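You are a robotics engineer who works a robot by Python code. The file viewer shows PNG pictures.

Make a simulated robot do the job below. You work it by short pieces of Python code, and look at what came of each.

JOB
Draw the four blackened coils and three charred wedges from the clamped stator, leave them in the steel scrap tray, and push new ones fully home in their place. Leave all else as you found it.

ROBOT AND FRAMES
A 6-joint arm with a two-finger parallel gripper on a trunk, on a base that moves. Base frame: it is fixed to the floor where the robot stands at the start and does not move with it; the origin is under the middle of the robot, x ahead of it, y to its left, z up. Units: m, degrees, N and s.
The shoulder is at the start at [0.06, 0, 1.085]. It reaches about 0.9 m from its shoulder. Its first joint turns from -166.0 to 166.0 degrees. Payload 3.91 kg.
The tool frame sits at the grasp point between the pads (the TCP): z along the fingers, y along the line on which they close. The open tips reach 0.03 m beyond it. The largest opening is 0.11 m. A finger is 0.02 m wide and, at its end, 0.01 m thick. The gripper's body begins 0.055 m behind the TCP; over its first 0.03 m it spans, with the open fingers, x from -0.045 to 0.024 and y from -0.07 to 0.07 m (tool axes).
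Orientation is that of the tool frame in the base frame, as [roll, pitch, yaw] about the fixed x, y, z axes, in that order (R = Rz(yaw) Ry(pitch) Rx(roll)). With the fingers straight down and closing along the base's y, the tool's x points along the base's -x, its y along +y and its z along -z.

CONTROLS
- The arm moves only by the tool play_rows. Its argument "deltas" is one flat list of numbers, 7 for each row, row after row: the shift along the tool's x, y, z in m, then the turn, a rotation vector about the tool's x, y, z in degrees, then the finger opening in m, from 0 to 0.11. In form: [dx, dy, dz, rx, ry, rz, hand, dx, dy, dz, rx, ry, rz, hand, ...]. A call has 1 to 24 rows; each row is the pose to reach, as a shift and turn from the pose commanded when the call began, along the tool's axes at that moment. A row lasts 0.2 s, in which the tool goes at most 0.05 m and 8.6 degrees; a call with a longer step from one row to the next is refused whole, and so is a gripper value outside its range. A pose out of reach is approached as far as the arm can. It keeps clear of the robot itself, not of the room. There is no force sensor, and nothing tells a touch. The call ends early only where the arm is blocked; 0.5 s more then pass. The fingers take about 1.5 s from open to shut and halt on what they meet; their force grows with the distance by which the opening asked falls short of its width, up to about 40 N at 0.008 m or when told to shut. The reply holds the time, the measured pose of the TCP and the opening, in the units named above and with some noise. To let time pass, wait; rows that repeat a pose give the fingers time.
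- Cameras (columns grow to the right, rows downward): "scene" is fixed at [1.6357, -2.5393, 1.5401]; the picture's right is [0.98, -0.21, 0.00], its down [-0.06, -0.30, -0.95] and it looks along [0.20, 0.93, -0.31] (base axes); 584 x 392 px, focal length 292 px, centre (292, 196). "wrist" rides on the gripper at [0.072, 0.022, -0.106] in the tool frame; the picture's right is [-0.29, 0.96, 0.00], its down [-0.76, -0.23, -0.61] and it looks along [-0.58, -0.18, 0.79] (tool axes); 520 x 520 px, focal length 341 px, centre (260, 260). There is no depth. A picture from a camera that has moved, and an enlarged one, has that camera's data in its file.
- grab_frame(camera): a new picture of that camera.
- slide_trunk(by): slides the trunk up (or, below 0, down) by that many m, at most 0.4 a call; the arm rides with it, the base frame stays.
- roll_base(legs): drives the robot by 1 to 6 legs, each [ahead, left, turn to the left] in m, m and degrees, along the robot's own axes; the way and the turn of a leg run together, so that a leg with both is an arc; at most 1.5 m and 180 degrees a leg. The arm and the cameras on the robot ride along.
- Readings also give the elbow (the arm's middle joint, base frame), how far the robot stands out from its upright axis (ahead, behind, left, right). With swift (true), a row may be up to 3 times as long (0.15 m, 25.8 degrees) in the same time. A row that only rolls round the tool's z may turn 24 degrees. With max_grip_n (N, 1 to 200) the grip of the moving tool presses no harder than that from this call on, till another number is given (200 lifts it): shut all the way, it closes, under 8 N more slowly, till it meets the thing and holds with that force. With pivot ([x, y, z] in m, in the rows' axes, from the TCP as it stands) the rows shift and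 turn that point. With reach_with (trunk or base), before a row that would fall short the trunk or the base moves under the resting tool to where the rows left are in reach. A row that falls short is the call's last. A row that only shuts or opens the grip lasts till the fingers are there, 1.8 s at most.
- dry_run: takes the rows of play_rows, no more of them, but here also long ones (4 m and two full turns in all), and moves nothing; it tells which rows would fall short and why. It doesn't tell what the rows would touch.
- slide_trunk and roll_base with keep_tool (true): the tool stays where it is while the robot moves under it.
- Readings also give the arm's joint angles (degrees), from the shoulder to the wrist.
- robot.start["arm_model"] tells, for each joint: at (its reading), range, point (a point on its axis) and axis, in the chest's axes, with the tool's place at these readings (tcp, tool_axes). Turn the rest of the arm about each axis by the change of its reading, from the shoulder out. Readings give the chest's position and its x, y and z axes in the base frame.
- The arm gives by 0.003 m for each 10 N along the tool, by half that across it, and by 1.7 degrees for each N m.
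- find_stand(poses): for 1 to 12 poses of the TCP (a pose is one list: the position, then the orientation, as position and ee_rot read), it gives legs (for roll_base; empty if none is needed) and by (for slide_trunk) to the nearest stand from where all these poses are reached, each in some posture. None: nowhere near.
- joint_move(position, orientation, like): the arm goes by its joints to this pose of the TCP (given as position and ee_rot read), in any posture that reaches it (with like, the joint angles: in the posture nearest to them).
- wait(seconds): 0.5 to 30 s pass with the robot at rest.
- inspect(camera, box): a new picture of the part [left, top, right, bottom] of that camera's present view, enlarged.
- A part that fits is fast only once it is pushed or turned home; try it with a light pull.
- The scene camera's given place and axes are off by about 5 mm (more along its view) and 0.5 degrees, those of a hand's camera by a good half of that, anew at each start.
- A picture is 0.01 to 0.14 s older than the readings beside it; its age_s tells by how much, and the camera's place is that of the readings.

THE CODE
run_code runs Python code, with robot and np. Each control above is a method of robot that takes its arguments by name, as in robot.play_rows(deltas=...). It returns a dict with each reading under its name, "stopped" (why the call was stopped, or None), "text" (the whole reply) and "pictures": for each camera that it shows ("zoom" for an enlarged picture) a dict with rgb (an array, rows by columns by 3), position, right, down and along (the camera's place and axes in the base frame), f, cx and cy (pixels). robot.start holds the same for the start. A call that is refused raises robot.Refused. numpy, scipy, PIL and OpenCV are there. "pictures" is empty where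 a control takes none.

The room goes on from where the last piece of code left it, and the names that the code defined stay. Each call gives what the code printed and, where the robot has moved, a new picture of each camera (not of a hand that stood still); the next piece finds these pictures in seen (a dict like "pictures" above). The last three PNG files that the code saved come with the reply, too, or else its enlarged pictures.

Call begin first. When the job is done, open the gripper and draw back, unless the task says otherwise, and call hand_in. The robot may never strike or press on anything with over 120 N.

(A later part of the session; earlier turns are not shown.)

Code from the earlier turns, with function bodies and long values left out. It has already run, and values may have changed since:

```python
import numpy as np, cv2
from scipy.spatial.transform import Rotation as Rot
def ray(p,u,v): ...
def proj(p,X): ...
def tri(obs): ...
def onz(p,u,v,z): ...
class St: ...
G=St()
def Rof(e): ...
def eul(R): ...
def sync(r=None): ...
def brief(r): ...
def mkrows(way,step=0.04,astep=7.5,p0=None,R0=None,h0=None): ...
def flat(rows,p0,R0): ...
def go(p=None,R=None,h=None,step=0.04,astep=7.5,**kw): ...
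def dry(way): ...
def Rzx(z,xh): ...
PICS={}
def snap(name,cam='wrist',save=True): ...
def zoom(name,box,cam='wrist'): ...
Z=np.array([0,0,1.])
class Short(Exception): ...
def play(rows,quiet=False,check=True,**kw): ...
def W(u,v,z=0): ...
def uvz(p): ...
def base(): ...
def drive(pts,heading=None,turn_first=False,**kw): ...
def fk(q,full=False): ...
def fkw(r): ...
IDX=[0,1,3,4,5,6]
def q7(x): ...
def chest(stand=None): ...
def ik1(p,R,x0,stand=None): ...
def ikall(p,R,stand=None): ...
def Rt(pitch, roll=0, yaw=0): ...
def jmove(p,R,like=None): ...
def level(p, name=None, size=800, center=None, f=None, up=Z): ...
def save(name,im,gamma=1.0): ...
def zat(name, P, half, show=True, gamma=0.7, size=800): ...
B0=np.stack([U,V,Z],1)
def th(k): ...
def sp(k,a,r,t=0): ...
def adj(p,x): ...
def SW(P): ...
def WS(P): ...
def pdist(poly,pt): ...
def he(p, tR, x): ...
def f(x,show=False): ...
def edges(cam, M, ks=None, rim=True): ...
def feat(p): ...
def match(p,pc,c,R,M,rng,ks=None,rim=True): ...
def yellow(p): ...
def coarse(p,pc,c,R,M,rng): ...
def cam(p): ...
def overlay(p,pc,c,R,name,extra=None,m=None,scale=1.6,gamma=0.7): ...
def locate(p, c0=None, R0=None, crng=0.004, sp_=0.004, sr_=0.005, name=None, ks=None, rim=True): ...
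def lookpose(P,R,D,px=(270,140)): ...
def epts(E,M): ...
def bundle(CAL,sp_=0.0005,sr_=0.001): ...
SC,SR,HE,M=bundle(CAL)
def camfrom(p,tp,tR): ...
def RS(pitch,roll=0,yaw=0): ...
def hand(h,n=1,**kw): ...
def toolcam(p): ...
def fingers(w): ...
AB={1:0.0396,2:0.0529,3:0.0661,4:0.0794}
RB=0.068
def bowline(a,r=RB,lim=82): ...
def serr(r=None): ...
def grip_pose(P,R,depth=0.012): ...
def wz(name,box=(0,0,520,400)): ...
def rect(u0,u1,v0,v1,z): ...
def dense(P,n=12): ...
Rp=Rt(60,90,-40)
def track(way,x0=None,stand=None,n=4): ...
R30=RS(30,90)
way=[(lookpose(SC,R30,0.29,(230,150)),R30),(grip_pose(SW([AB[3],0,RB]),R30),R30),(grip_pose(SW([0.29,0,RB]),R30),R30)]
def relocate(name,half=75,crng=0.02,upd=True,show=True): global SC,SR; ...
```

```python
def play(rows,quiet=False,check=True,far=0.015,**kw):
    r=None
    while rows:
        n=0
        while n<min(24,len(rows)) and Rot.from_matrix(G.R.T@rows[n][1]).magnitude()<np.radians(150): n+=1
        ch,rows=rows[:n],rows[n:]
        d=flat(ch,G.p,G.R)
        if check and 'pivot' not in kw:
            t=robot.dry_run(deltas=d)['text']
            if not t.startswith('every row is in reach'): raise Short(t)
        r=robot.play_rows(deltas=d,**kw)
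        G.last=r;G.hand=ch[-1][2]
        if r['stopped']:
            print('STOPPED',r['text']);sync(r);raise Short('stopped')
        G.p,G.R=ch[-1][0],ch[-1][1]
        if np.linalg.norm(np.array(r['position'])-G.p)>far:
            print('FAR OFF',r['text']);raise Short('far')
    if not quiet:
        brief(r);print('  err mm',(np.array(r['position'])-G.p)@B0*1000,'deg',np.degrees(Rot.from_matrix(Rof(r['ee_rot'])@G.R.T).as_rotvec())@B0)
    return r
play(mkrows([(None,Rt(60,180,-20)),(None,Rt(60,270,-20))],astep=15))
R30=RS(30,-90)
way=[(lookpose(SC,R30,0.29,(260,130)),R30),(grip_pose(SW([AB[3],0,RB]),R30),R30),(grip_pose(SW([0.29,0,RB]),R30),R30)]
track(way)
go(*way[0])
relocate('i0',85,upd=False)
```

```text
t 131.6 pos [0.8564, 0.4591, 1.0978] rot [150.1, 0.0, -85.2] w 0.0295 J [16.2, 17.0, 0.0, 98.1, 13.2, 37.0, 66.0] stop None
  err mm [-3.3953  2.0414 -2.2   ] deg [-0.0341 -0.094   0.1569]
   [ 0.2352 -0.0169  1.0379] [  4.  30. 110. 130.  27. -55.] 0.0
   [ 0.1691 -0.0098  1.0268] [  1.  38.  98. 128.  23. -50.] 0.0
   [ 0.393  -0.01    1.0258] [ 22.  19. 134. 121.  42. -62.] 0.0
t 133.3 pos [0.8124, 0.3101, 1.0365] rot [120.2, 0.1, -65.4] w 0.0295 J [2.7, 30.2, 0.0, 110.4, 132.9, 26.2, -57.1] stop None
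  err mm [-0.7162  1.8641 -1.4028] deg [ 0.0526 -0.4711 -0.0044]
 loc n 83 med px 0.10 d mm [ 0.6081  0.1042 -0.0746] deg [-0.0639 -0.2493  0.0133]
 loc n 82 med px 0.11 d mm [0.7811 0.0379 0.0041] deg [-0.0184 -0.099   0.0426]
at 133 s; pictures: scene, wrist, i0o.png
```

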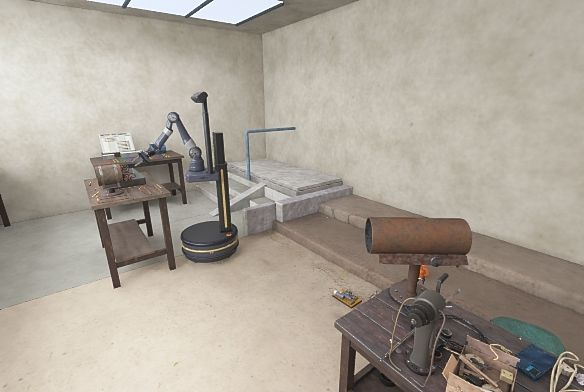

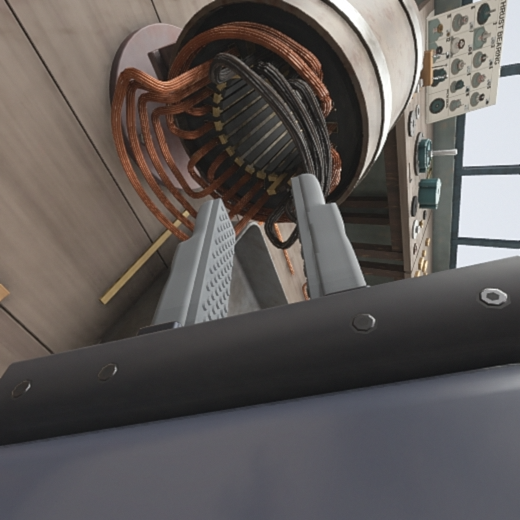

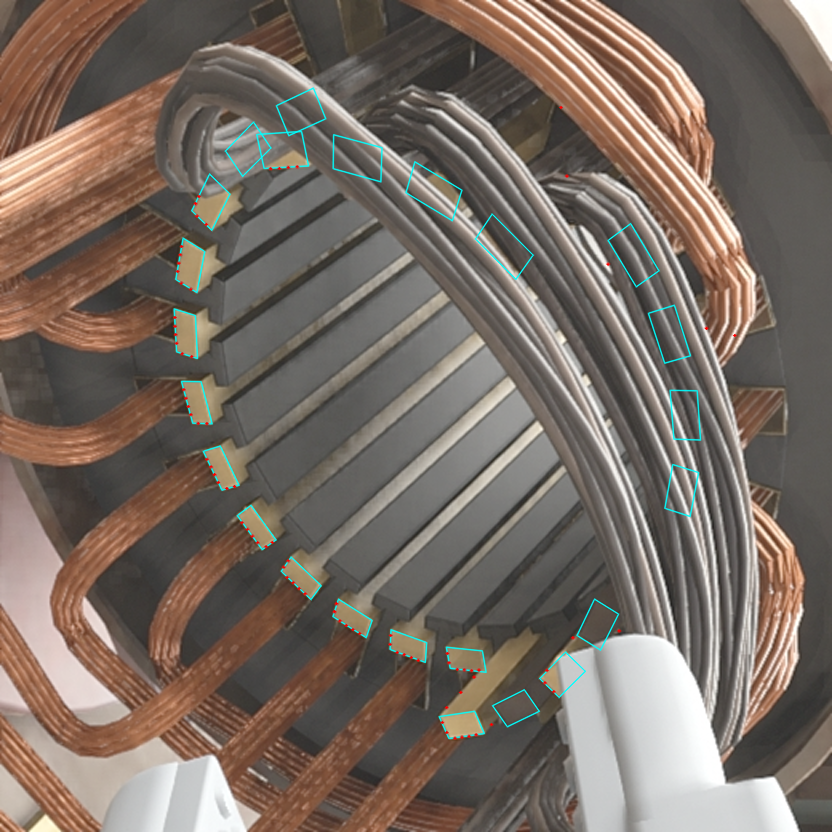

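```python
def meas(n=8):
    P=[];Rs=[]
    for i in range(n):
        r=robot.wait(seconds=0.5);G.last=r;P.append(r['position']);Rs.append(Rof(r['ee_rot']))
    return np.mean(P,0),Rot.from_matrix(Rs).mean().as_matrix(),np.std(P,0)
def resync(n=8,quiet=False):
    p,R,sd=meas(n)
    if not quiet: print(' resync',(p-G.p)@B0*1000,np.degrees(Rot.from_matrix(R@G.R.T).as_rotvec())@B0,'sd',sd*1000)
    G.p,G.R=p,R
Pb=SW([AB[3],0,RB+0.0005])
go(grip_pose(Pb,R30,-0.02),R30,0.022,quiet=True);resync()
go(grip_pose(Pb,R30,0.006),R30,step=0.008)
p=wz('i1',[160,90,360,290])
overlay(p,cam(p),SC,SR,'i1o',[(bowline(AB[i]),(255,0,0)) for i in (1,2,3)])
```

```text
resync [-1.1466  2.2182 -1.5021] [ 0.0527 -0.2711 -0.0042] sd [0. 0. 0.]
t 139.4 pos [0.7564, 0.2887, 1.0286] rot [119.6, -0.3, -65.4] w 0.0218 J [0.2, 37.1, 0.0, 99.4, 130.9, 22.7, -52.6] stop None
  err mm [ 0.3398 -1.3346 -1.7087] deg [-0.347   0.1292 -0.0041]
at 139 s; pictures: scene, wrist, i1o.png
```

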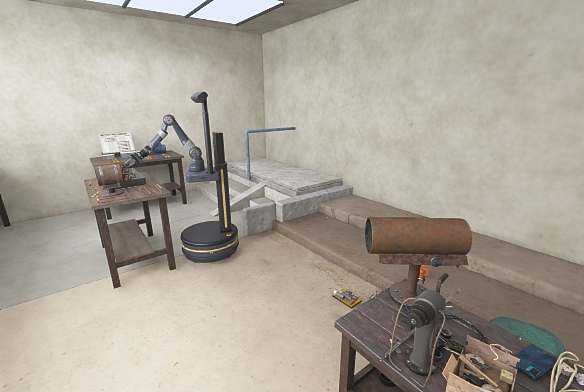

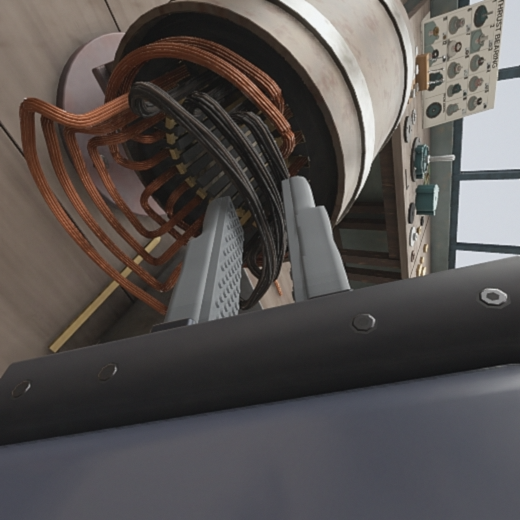

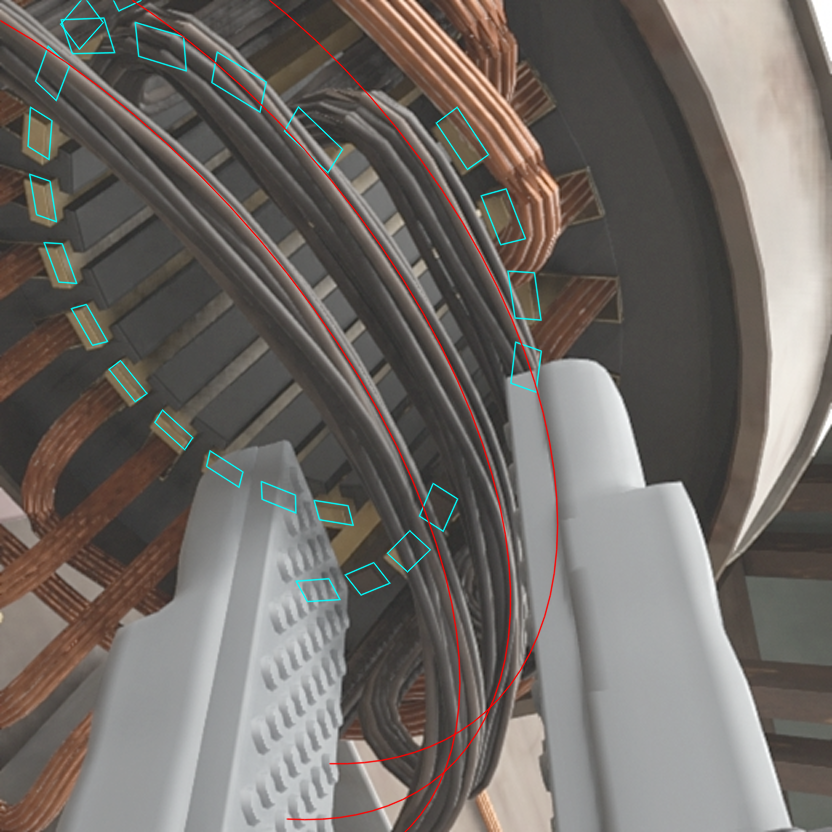

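```python
hand(0.0,2)
go(G.p+SR[:,0]*0.012,step=0.002);go(G.p+SR[:,0]*0.028,step=0.005)
p=wz('i2',[60,0,380,320])
overlay(p,cam(p),SC,SR,'i2o',[(bowline(AB[i]+0.04*(i==3)),(255,0,0)) for i in (1,2,3)])
```

```text
t 140.3 pos [0.7561, 0.2905, 1.0291] rot [119.6, 0.1, -65.4] w 0.0055 J [0.3, 37.1, 0.0, 99.7, 131.1, 22.7, -53.1] stop None
  err mm [ 0.8176  0.4265 -1.2087] deg [ 0.053   0.1289 -0.0037]
t 141.8 pos [0.7657, 0.2944, 1.0283] rot [119.6, -0.1, -65.3] w 0.0055 J [1.0, 36.2, 0.0, 101.6, 131.6, 24.1, -54.2] stop None
  err mm [-0.8304 -0.0234 -1.952 ] deg [-0.1471  0.1289  0.0961]
t 143.4 pos [0.7917, 0.305, 1.0286] rot [119.9, -0.2, -65.5] w 0.0055 J [2.2, 33.4, 0.0, 106.7, 133.2, 26.0, -56.9] stop None
  err mm [-0.7783 -1.2108 -1.5195] deg [-0.2474 -0.1707 -0.1036]
at 143 s; pictures: scene, wrist, i2o.png
```

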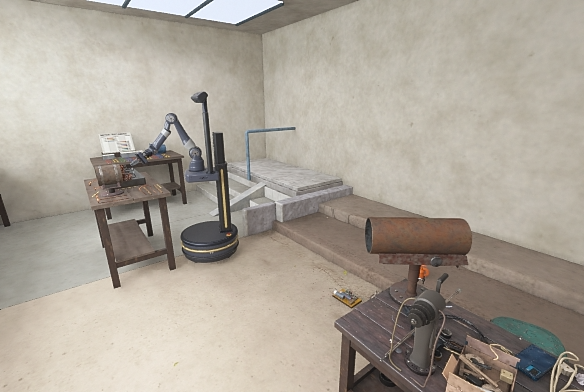

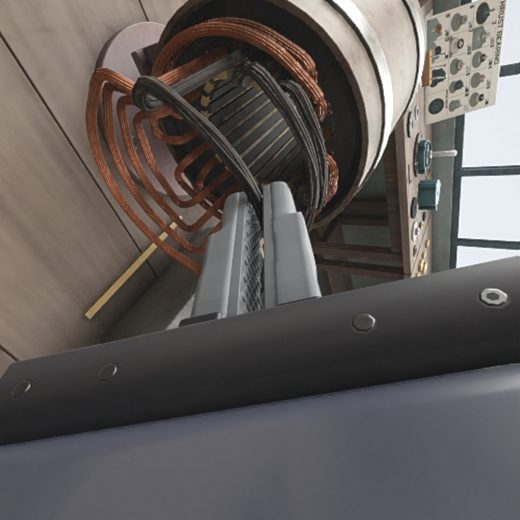

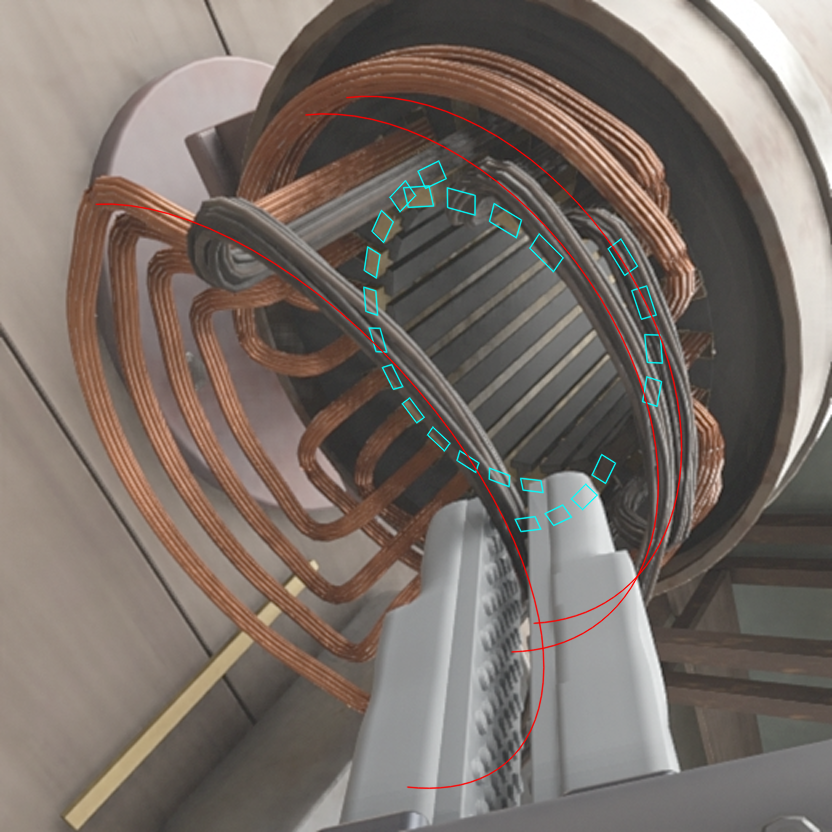

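```python
ERR=[]
def note_err():
    r=G.last;ERR.append(np.r_[np.array(r['position'])-G.p,Rot.from_matrix(Rof(r['ee_rot'])@G.R.T).as_rotvec()])
def dither(n=6,amp=0.002,ax=None,quiet=False):
    # small moves in free air to average the reading noise; then trim my idea of the commanded pose
    p0=G.p.copy();ax=-G.R[:,2] if ax is None else ax;ERR.clear()
    for i in range(n):
        play([(p0+ax*amp*((n-1-i)%2),G.R,G.hand)]*2,quiet=True,check=False);note_err()
    e=np.mean(ERR,0);G.p=G.p+e[:3];G.R=Rot.from_rotvec(e[3:]).as_matrix()@G.R
    if not quiet: print(' trim',e[:3]@B0*1000,np.degrees(e[3:])@B0,'sd',np.std(ERR,0)[:3]*1000)
ZF=0.782
RL=0.054
def apexh(i): return RB-RL*np.cos(th(i+1))+0.003
def regrip_draw(i,out):
    R=RS(60,-90);Pb=SW([AB[i]+out,0,RB])
    hand(0.03,2,quiet=True)
    go(grip_pose(Pb,R,0.003),R,quiet=True);dither()
    go(grip_pose(Pb,R,0.011),R,step=0.005,quiet=True)
    hand(0.0,2)
    go(G.p+SR[:,0]*(0.14-out),step=0.006);go(G.p+SR[:,0]*0.08,step=0.015)
    go(G.p+Z*0.06,quiet=True)
def lay(i,u,v,yaw,extra=0.002):
    R=Rt(60,-90,yaw)
    go(grip_pose(W(u,v,1.0),R),R,quiet=True) if False else None
    play(mkrows([(grip_pose(W(0.33,0.14,1.08),R),R),(grip_pose(W(u,v,0.98),R),R),(grip_pose(W(u,v,ZF+apexh(i)+0.03),R),R)]))
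    return R
regrip_draw(3,0.04)
wz('i3',None)
Rp=lay(3,0.235,0.33,-40)
```

```text
trim [-0.7267 -0.0128 -1.4002] [-0.2642  0.462   0.1955] sd [0.416  0.3483 0.7947]
t 151.0 pos [0.7826, 0.3023, 1.0344] rot [149.9, 0.0, -65.4] w 0.0051 J [-1.6, 33.1, 0.0, 87.4, 17.2, 31.9, 60.0] stop None
  err mm [1.0905 0.1251 0.2727] deg [-0.0472 -0.171  -0.0039]
t 154.9 pos [0.8732, 0.3434, 1.0347] rot [150.0, 0.1, -65.3] w 0.0051 J [3.2, 21.3, 0.0, 105.6, 24.9, 27.5, 47.9] stop None
  err mm [ 0.5773 -0.2271  1.0458] deg [ 0.0529 -0.2711  0.0958]
t 156.6 pos [0.9451, 0.3775, 1.0351] rot [150.0, 0.1, -65.3] w 0.0051 J [9.5, 11.6, 0.0, 118.0, 31.9, 27.4, 35.7] stop None
  err mm [0.1482 0.842  1.8243] deg [ 0.0529 -0.2711  0.0958]
t 160.8 pos [0.6779, 0.6219, 0.881] rot [149.7, 0.2, -105.3] w 0.005 J [25.1, 64.3, 0.0, 60.1, 4.9, 25.7, 81.8] stop None
  err mm [0.3494 0.2273 3.0764] deg [0.346  0.1014 0.0574]
at 161 s; pictures: scene, wrist
```

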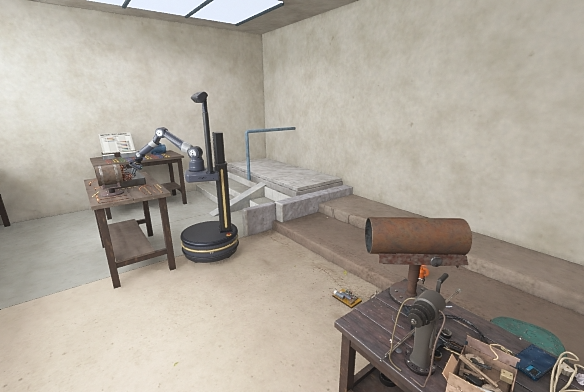

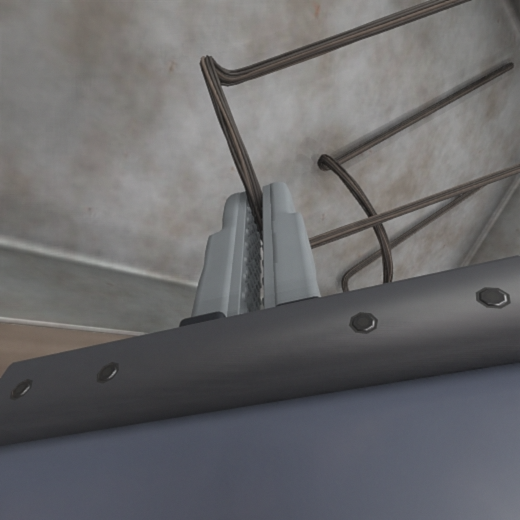

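```python
go(G.p+Z*0.05)
go(grip_pose(W(0.235,0.265,ZF+apexh(3)+0.08),Rp),Rp,quiet=True)
zoom('t3',[0,0,520,400])
go(grip_pose(W(0.235,0.265,ZF+apexh(3)+0.02),Rp),Rp,step=0.02)
```

```text
t 161.6 pos [0.6781, 0.6225, 0.931] rot [150.0, 0.1, -105.4] w 0.0051 J [25.2, 59.6, 0.0, 59.7, 4.3, 31.1, 82.5] stop None
  err mm [0.7814 0.6893 3.0764] deg [ 0.0766 -0.0643 -0.0431]
t 163.5 pos [0.7056, 0.5638, 0.87] rot [149.9, 0.1, -105.3] w 0.0051 J [20.1, 60.7, 0.0, 71.0, -0.9, 18.4, 91.5] stop None
  err mm [1.3009 0.869  2.0764] deg [0.1409 0.0124 0.057 ]
at 163 s; pictures: scene, wrist, 300_zoom.png
```

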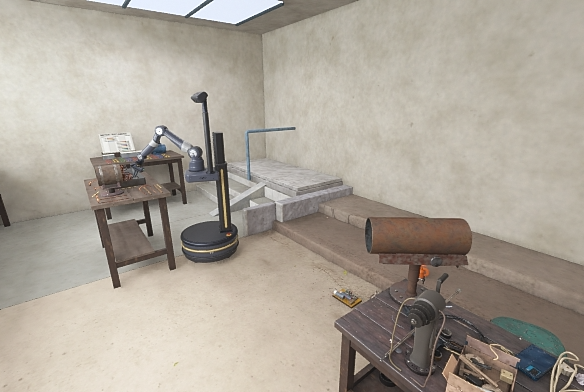

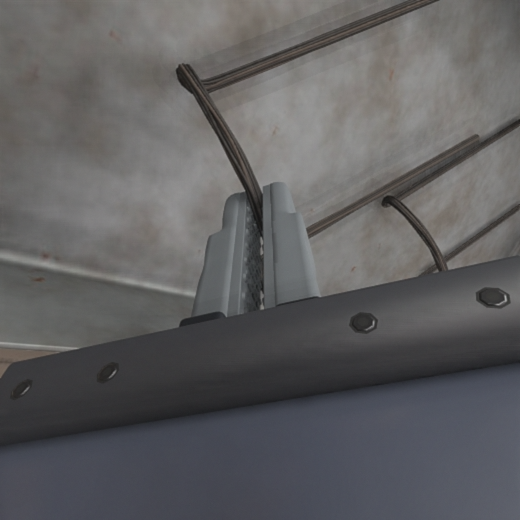

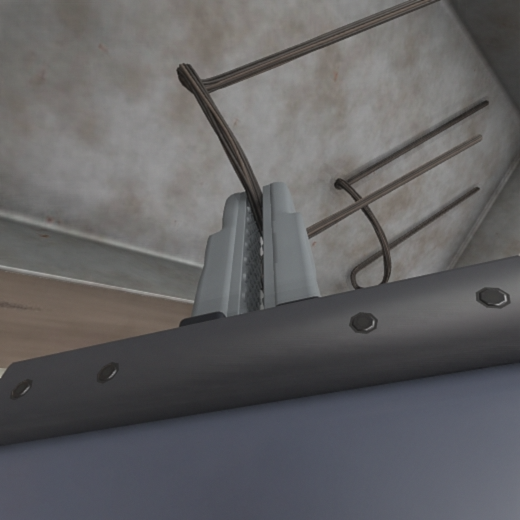

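```python
a=np.asarray(PICS['i3']['rgb']);b=np.asarray(seen['wrist']['rgb'])
save('cmp',np.hstack([a,b]),0.7)
go(G.p-Z*0.016,step=0.004)
hand(0.03,2,quiet=True)
go(G.p-Rp[:,2]*0.04,quiet=True)
go(G.p+Z*0.14)
```

```text
t 164.7 pos [0.7064, 0.563, 0.8544] rot [149.5, 0.0, -105.3] w 0.0051 J [20.1, 62.3, 0.0, 71.1, -0.7, 16.5, 91.5] stop None
  err mm [ 1.6945 -0.1917  2.4764] deg [0.3212 0.3832 0.0569]
t 167.5 pos [0.7264, 0.5557, 1.0289] rot [150.0, 0.5, -105.4] w 0.0303 J [19.8, 42.3, 0.0, 73.4, -1.4, 34.7, 91.9] stop None
  err mm [ 1.5082 -2.3104  2.3354] deg [ 0.3829 -0.3215 -0.0431]
at 167 s; pictures: scene, wrist, cmp.png
```

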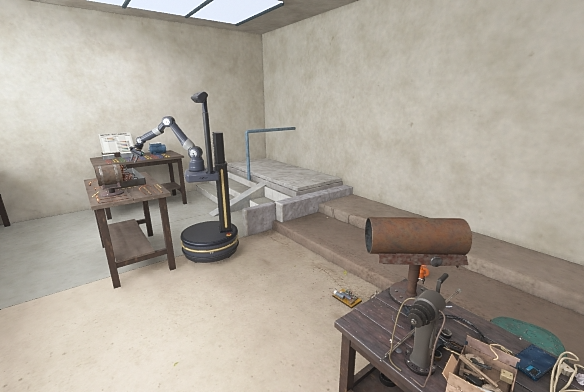

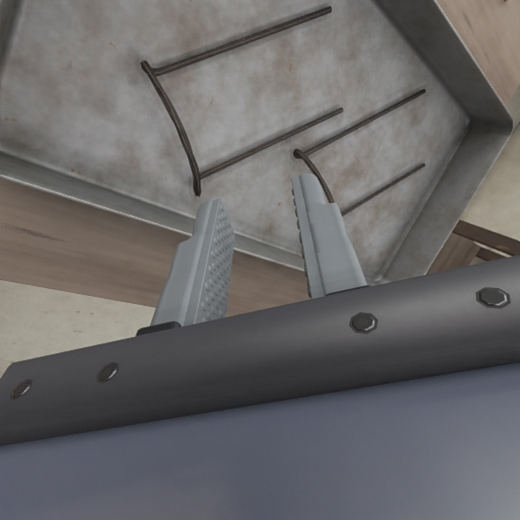

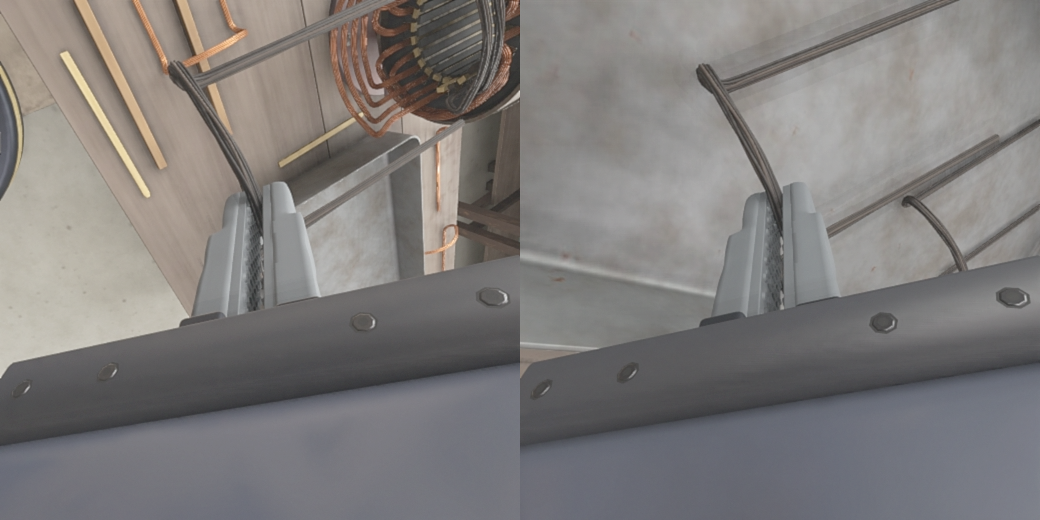

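```python
p=wz('t4',None)
X,e=tri([(cam(PICS['t0']),92,80),(cam(p),514,122)]);print(uvz(X),e)
for uv in [(514,122),(432,0),(425,275),(0,181),(190,231)]: print(uv,uvz(onz(cam(p),*uv,X[2])))
for uv in [(468,124),(375,0),(372,280),(0,150),(190,212),(22,0)]: print('floor',uv,uvz(onz(cam(p),*uv,ZF)))
def start_draw(i):
    R=RS(30,-90);Pb=SW([AB[i],0,RB])
    play(mkrows([(W(0.32,0.12,1.08),Rt(50,-90,-15),0.022),(grip_pose(Pb,R,-0.06),R)]),quiet=True)
    go(grip_pose(Pb,R,-0.012),R,quiet=True);dither()
    go(grip_pose(Pb,R,0.006),R,step=0.006)
    p=wz('j%d'%i,[160,90,360,290])
    overlay(p,cam(p),SC,SR,'j%do'%i,[(bowline(AB[k]),(255,0,0)) for k in range(1,i+1)])
start_draw(2)
```

```text
[-0.0076  0.6944  0.8398] [0.0006662144035280016, 0.0006662144035278244]
(514, 122) [-0.0084  0.6955  0.8398]
(432, 0) [-0.0006  0.4367  0.8398]
(425, 275) [0.2453 0.7146 0.8398]
(0, 181) [0.3167 0.1601 0.8398]
(190, 231) [0.3058 0.3043 0.8398]
floor (468, 124) [0.0066 0.6859 0.782 ]
floor (375, 0) [0.0048 0.4156 0.782 ]
floor (372, 280) [0.2949 0.6805 0.782 ]
floor (0, 150) [0.308  0.1528 0.782 ]
floor (190, 212) [0.2992 0.3224 0.782 ]
floor (22, 0) [0.1999 0.1387 0.782 ]
 trim [ 0.5437 -0.0888 -0.5432] [ 0.0694 -0.0546 -0.3039] sd [0.5787 0.7222 0.4408]
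t 175.4 pos [0.7432, 0.2852, 1.0299] rot [119.8, 0.3, -65.2] w 0.0221 J [-0.2, 38.3, 0.0, 96.9, 128.6, 21.5, -50.5] stop None
  err mm [0.0848 0.9787 0.0288] deg [ 0.253  -0.0708  0.1959]
at 175 s; pictures: scene, wrist, j2o.png
```

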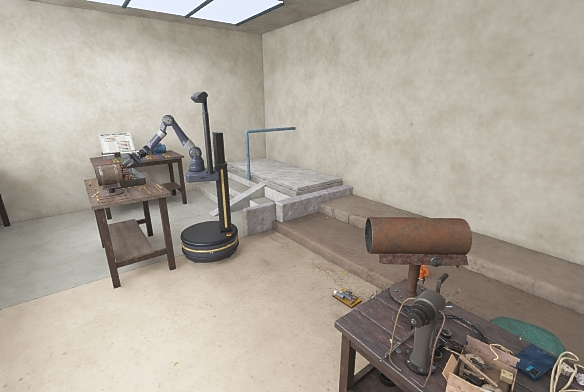

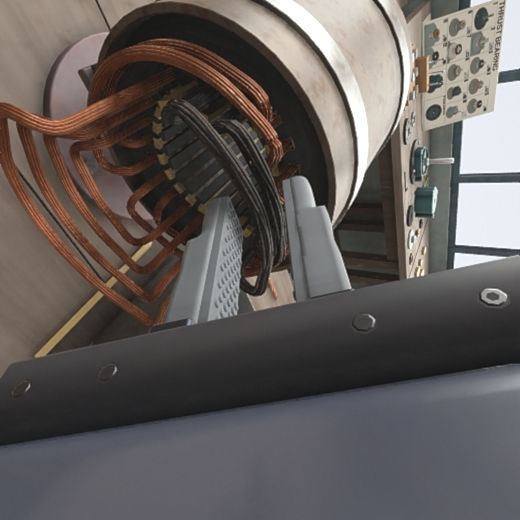

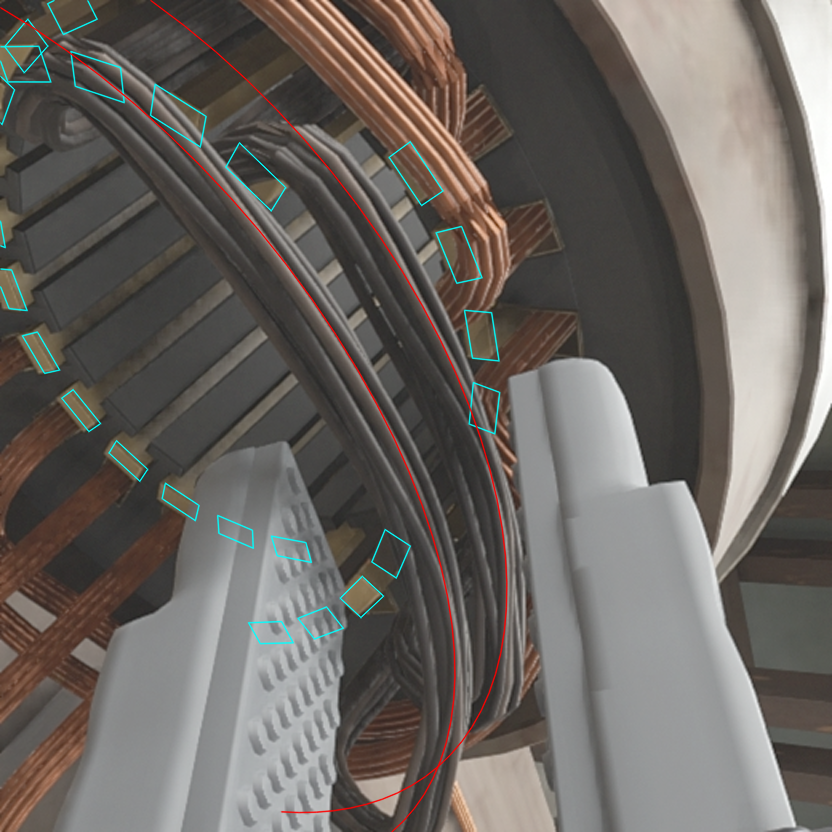

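```python
hand(0.0,2)
go(G.p+SR[:,0]*0.012,step=0.002);go(G.p+SR[:,0]*0.028,step=0.005)
p=wz('i4',[60,0,380,320])
regrip_draw(2,0.0405)
wz('i5',None)
Rp=Rt(60,-90,-40)
play(mkrows([(grip_pose(W(0.33,0.14,1.08),Rp),Rp),(grip_pose(W(0.2,0.30,0.98),Rp),Rp),(grip_pose(W(0.197,0.297,0.90),Rp),Rp)]))
```

```text
t 176.3 pos [0.7444, 0.2849, 1.0288] rot [120.0, 0.7, -65.0] w 0.0061 J [-0.3, 38.3, 0.0, 97.0, 128.9, 21.3, -51.1] stop None
  err mm [ 1.0505  0.2056 -1.0712] deg [ 0.6537 -0.2693  0.3944]
t 177.8 pos [0.7541, 0.2889, 1.0293] rot [119.7, 0.4, -65.0] w 0.006 J [0.4, 37.2, 0.0, 99.2, 130.0, 22.6, -52.5] stop None
  err mm [-0.465  -0.1951 -0.5144] deg [0.3528 0.0299 0.3963]
t 180.0 pos [0.7792, 0.2998, 1.0285] rot [120.0, 0.4, -65.2] w 0.006 J [1.7, 34.5, 0.0, 104.2, 131.5, 24.5, -55.1] stop None
  err mm [-1.1058 -0.7345 -1.1819] deg [ 0.3532 -0.2707  0.1951]
 trim [-0.6185  0.5106  1.0898] [-0.047  -0.0878  0.1961] sd [0.8126 0.8692 0.6912]
t 188.1 pos [0.7713, 0.2971, 1.0351] rot [149.8, 0.0, -65.1] w 0.0053 J [-2.1, 34.9, 0.0, 84.7, 16.6, 32.6, 60.8] stop None
  err mm [1.3513 0.1017 0.9126] deg [-0.047  -0.0712  0.2961]
t 191.8 pos [0.8611, 0.337, 1.0337] rot [149.8, 0.2, -65.6] w 0.0053 J [2.3, 22.9, 0.0, 103.6, 23.7, 27.3, 50.0] stop None
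  err mm [ 0.1106 -1.0079 -0.0166] deg [ 0.1527 -0.0715 -0.204 ]
t 193.4 pos [0.9342, 0.3699, 1.0345] rot [149.8, 0.2, -65.6] w 0.0053 J [7.8, 13.2, 0.0, 116.5, 30.9, 26.4, 38.2] stop None
  err mm [ 0.2719 -1.5299  1.1619] deg [ 0.1527 -0.0715 -0.204 ]
t 197.7 pos [0.6585, 0.5747, 0.9162] rot [150.0, 0.0, -105.3] w 0.0053 J [20.1, 61.7, 0.0, 58.4, -0.4, 30.3, 91.0] stop None
  err mm [ 1.0356 -1.5847  0.6115] deg [-0.     -0.      0.0569]
at 198 s; pictures: scene, wrist, 334_zoom.png
```

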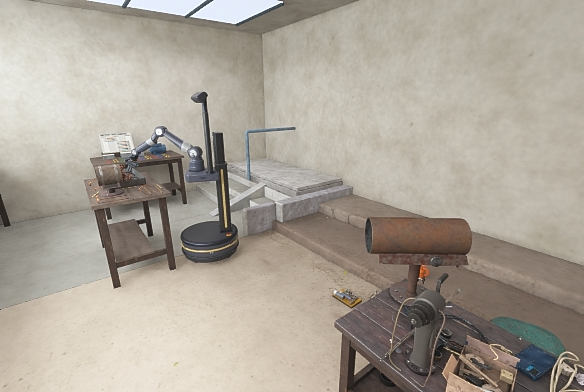

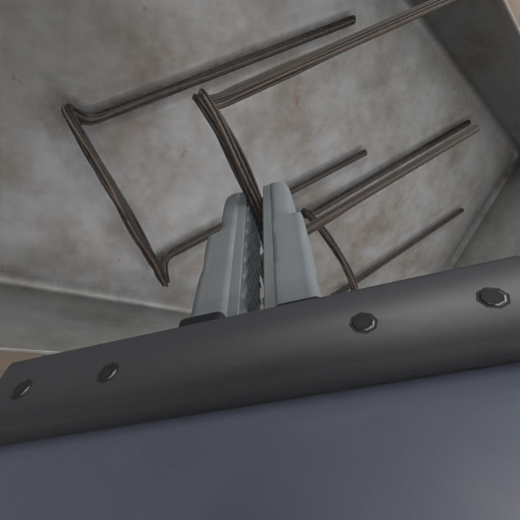

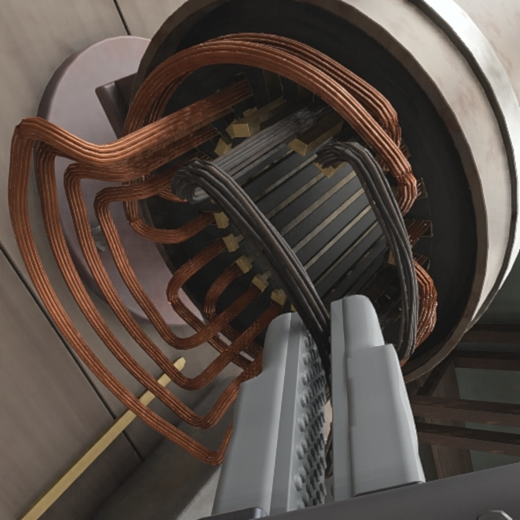

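```python
go(grip_pose(W(0.2,0.295,ZF+apexh(2)+0.009),Rp),Rp,step=0.012)
hand(0.022,2,quiet=True)
go(G.p-Rp[:,2]*0.03,quiet=True)
go(G.p+Z*0.14,quiet=True)
zoom('t5',[0,0,520,400])
start_draw(1)
```

```text
t 199.2 pos [0.6605, 0.5748, 0.8452] rot [150.0, 0.0, -105.3] w 0.0053 J [20.2, 68.8, 0.0, 58.1, -0.4, 23.5, 91.0] stop None
  err mm [-0.1049 -0.3278  0.4847] deg [-0.     -0.      0.0569]
 trim [-0.3876  0.1778  0.1772] [ 0.1532  0.1285 -0.2036] sd [0.5213 0.5673 0.2375]
t 210.7 pos [0.7331, 0.2795, 1.0298] rot [120.0, 0.0, -65.3] w 0.0225 J [-0.8, 39.6, 0.0, 94.6, 127.5, 20.5, -48.6] stop None
  err mm [ 1.8279  0.0001 -0.1341] deg [-0.0471 -0.2711  0.0961]
at 211 s; pictures: scene, wrist, j1o.png
```

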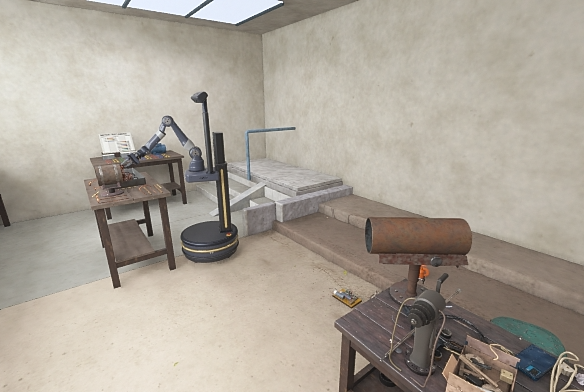

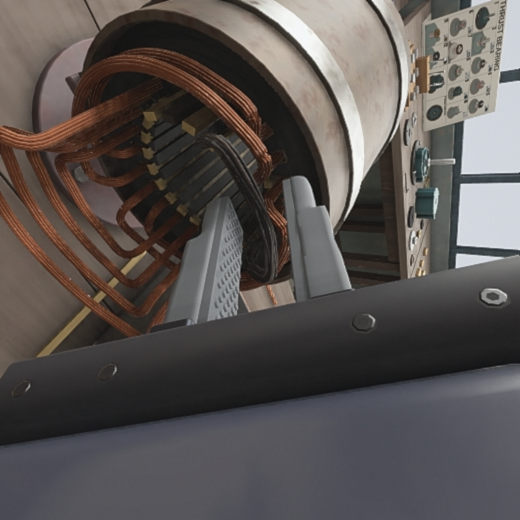

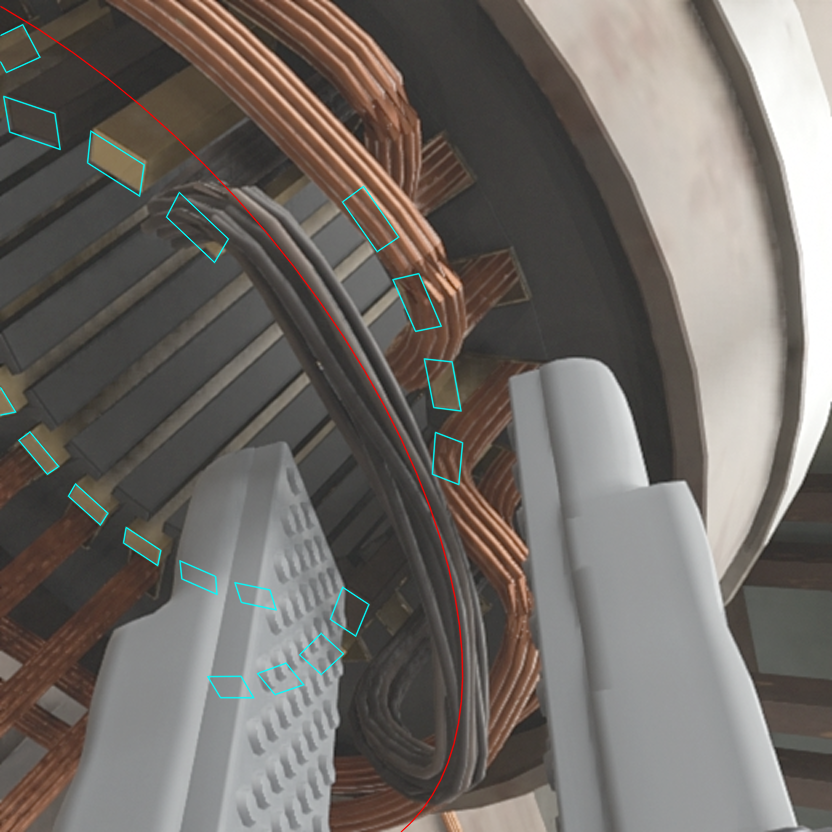

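```python
hand(0.0,2)
go(G.p+SR[:,0]*0.012,step=0.002);go(G.p+SR[:,0]*0.038,step=0.005)
p=wz('i6',[60,0,380,320])
regrip_draw(1,0.0505)
wz('i7',None)
Rp=Rt(60,-90,-43)
play(mkrows([(grip_pose(W(0.33,0.14,1.08),Rp),Rp),(grip_pose(W(0.18,0.315,0.98),Rp),Rp),(grip_pose(W(0.172,0.318,0.88),Rp),Rp)]))
```

```text
t 212.3 pos [0.7326, 0.28, 1.0295] rot [120.0, -0.2, -65.4] w 0.0051 J [-0.8, 39.6, 0.0, 94.5, 127.4, 20.3, -48.2] stop None
  err mm [ 1.5819  0.663  -0.4341] deg [-0.2473 -0.2709 -0.0035]
t 213.8 pos [0.7424, 0.2834, 1.0291] rot [119.8, 0.3, -65.5] w 0.0051 J [-0.4, 38.4, 0.0, 96.8, 129.6, 21.2, -51.1] stop None
  err mm [-0.0929 -0.3247 -0.7773] deg [ 0.2528 -0.0715 -0.1041]
t 216.1 pos [0.7779, 0.2998, 1.0302] rot [119.8, 0.1, -65.4] w 0.0051 J [1.4, 34.8, 0.0, 103.9, 132.4, 24.5, -55.5] stop None
  err mm [ 1.0126 -0.1947  0.5024] deg [ 0.0529 -0.0711 -0.0039]
 trim [ 0.6452 -0.3729 -0.4592] [ 0.0543 -0.3709  0.4957] sd [0.1668 0.4993 0.5957]
t 224.2 pos [0.766, 0.2941, 1.0338] rot [149.8, -0.2, -65.6] w 0.0052 J [-2.2, 35.3, 0.0, 83.9, 16.3, 32.9, 61.8] stop None
  err mm [-1.4169 -0.4174 -0.403 ] deg [-0.2473 -0.0705 -0.2037]
t 227.8 pos [0.8489, 0.3314, 1.0326] rot [149.8, -0.1, -65.6] w 0.0052 J [1.7, 24.6, 0.0, 101.2, 23.0, 27.8, 51.6] stop None
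  err mm [-0.0134 -1.0199 -1.1796] deg [-0.1473 -0.0707 -0.2038]
t 229.5 pos [0.9206, 0.365, 1.0346] rot [149.7, -0.1, -65.7] w 0.0052 J [6.9, 14.9, 0.0, 114.2, 30.0, 26.6, 40.2] stop None
  err mm [-0.8327 -0.322   1.1989] deg [-0.147   0.0294 -0.3038]
t 234.0 pos [0.63, 0.5846, 0.8962] rot [149.7, -0.3, -108.6] w 0.0052 J [19.8, 68.0, 0.0, 49.2, -3.2, 32.9, 96.5] stop None
  err mm [ 4.5714 -1.35    0.6115] deg [-0.0139  0.424  -0.2439]
at 234 s; pictures: scene, wrist, 388_zoom.png
```

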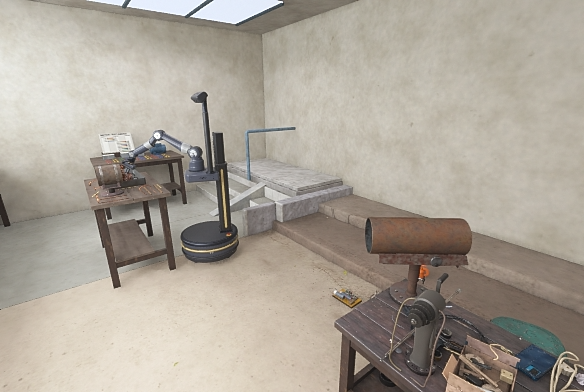

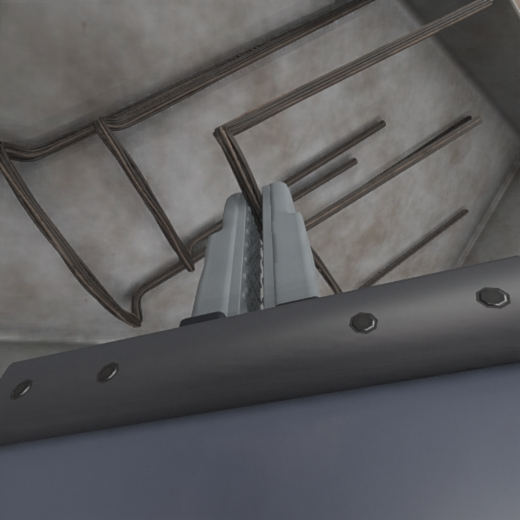

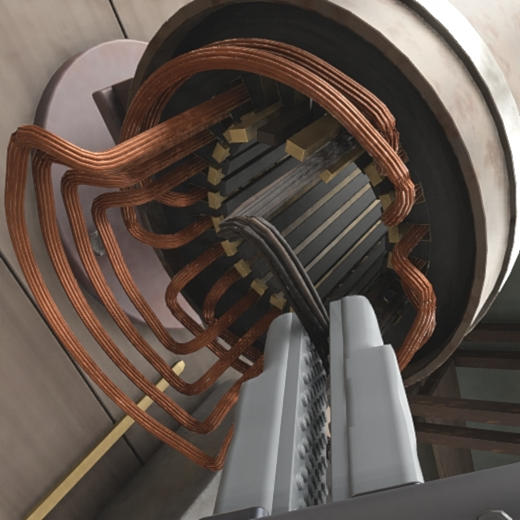

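```python
go(grip_pose(W(0.170,0.318,ZF+apexh(1)+0.012),Rp),Rp,step=0.012)
hand(0.018,2,quiet=True)
go(G.p-Rp[:,2]*0.03,quiet=True)
go(G.p+Z*0.14,h=0.06,quiet=True)
wz('t6',None);save('t6',PICS['t6']['rgb'])
R=RS(10,-90)
play(mkrows([(W(0.32,0.12,1.08),Rt(50,-90,-15),0.11),(W(0.3,0,1.05),RS(30,-90)),(lookpose(SC,R,0.27,(260,130)),R)]))
relocate('k0',85,0.004,upd=False)
q=level(PICS['k0'],None,900);save('k0L',q['rgb'],0.55);PICS['k0L']=q
```

```text
t 235.3 pos [0.6257, 0.5818, 0.8375] rot [149.7, -0.4, -108.6] w 0.0052 J [19.5, 74.5, 0.0, 46.7, -3.9, 28.9, 97.6] stop None
  err mm [ 1.4956 -2.102  -0.2474] deg [-0.0869  0.4924 -0.2441]
t 241.7 pos [0.8151, 0.3129, 0.9759] rot [99.4, 0.2, -65.6] w 0.11 J [4.8, 50.6, 0.0, 114.4, 154.4, 66.8, -83.4] stop None
  err mm [ 0.4557 -2.2265 -1.1693] deg [ 0.1537  0.3285 -0.2031]
 loc n 146 med px 0.16 d mm [0.2279 0.5341 0.8849] deg [-0.0737 -0.1861  0.0819]
 loc n 146 med px 0.17 d mm [0.2283 0.5339 0.8847] deg [-0.0729 -0.184   0.0809]
at 242 s; pictures: scene, wrist, t6.png, k0o.png, k0L.png
```

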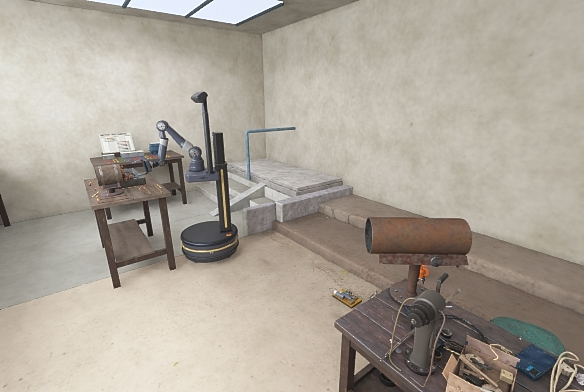

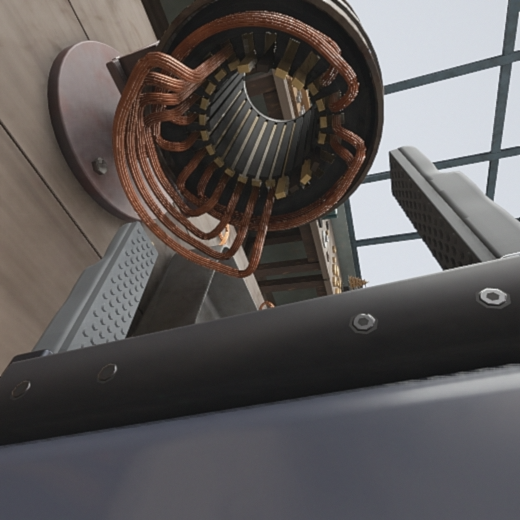

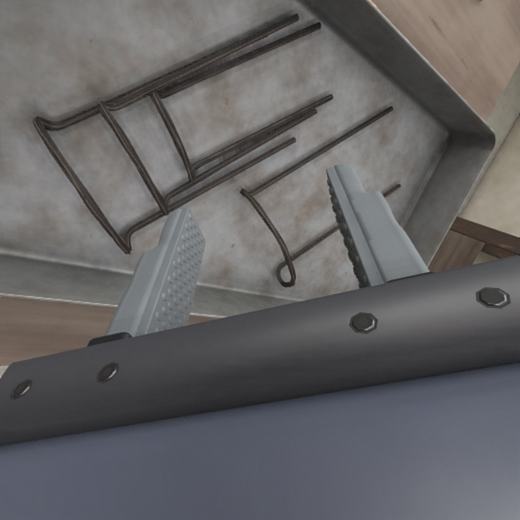

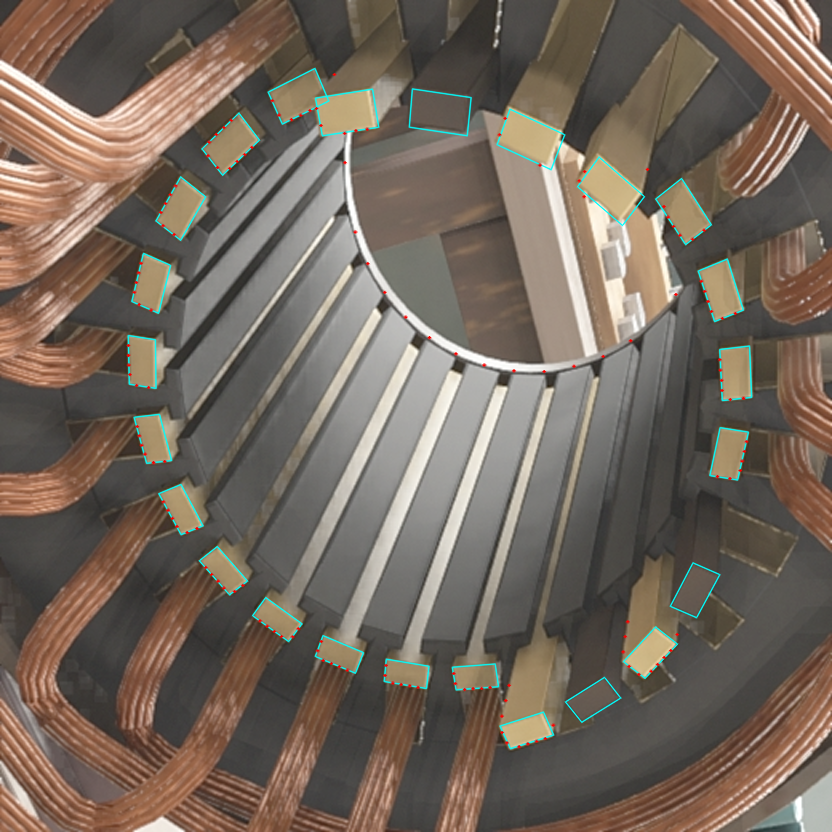

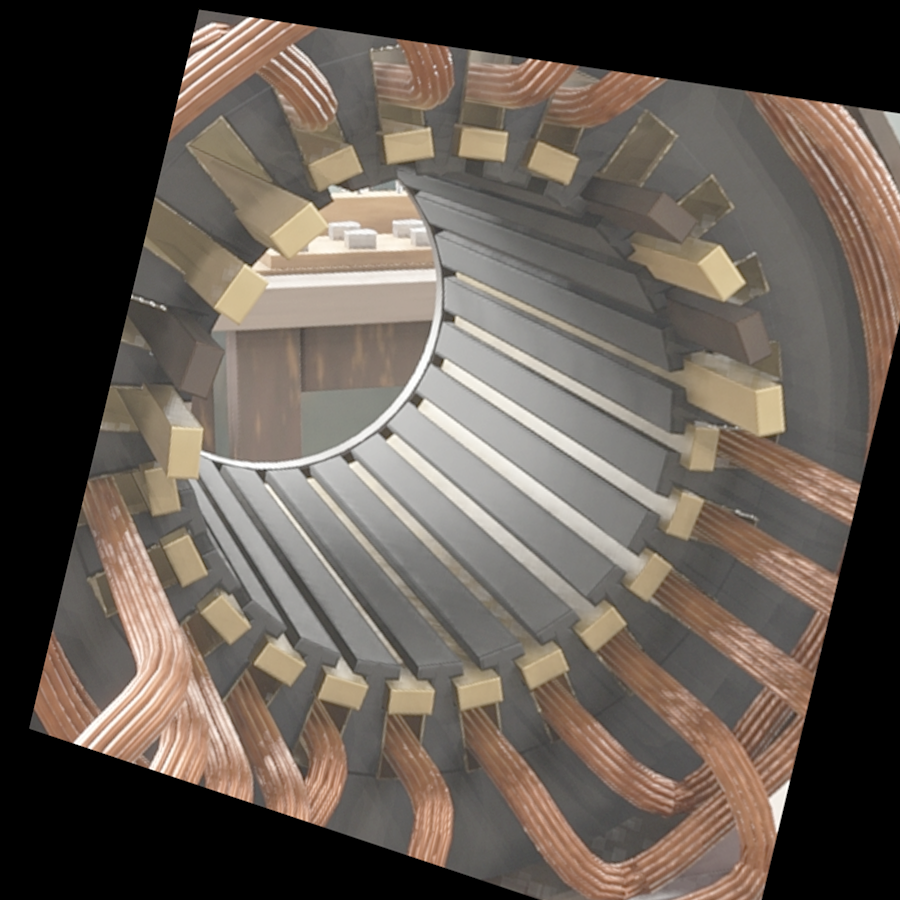

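```python
R=RS(-3,-90,17)
go(lookpose(SC,R,0.245,(260,120)),R)
c,Rr=relocate('k1',95,0.004,upd=False,show=False)
zat('k1a',SW(sp(3.5,0,0.05)),44,gamma=0.5,size=900);zat('k1b',SW(sp(19.5,0,0.05)),44,gamma=0.5,size=900)
```

```text
t 242.7 pos [0.7668, 0.3484, 0.9399] rot [86.4, 0.0, -48.4] w 0.11 J [17.1, 67.8, 0.0, 93.0, 126.2, 82.0, -74.2] stop None
  err mm [ 0.4859 -0.0561 -0.1492] deg [-0.2223  0.3029 -0.0033]
 loc n 175 med px 0.26 d mm [-0.3637  1.2491 -0.5907] deg [-0.0695 -0.1346  0.1051]
 loc n 176 med px 0.25 d mm [-0.3638  1.2491 -0.5912] deg [-0.0696 -0.1309  0.1009]
at 243 s; pictures: scene, wrist, k1aL.png, k1bL.png
```

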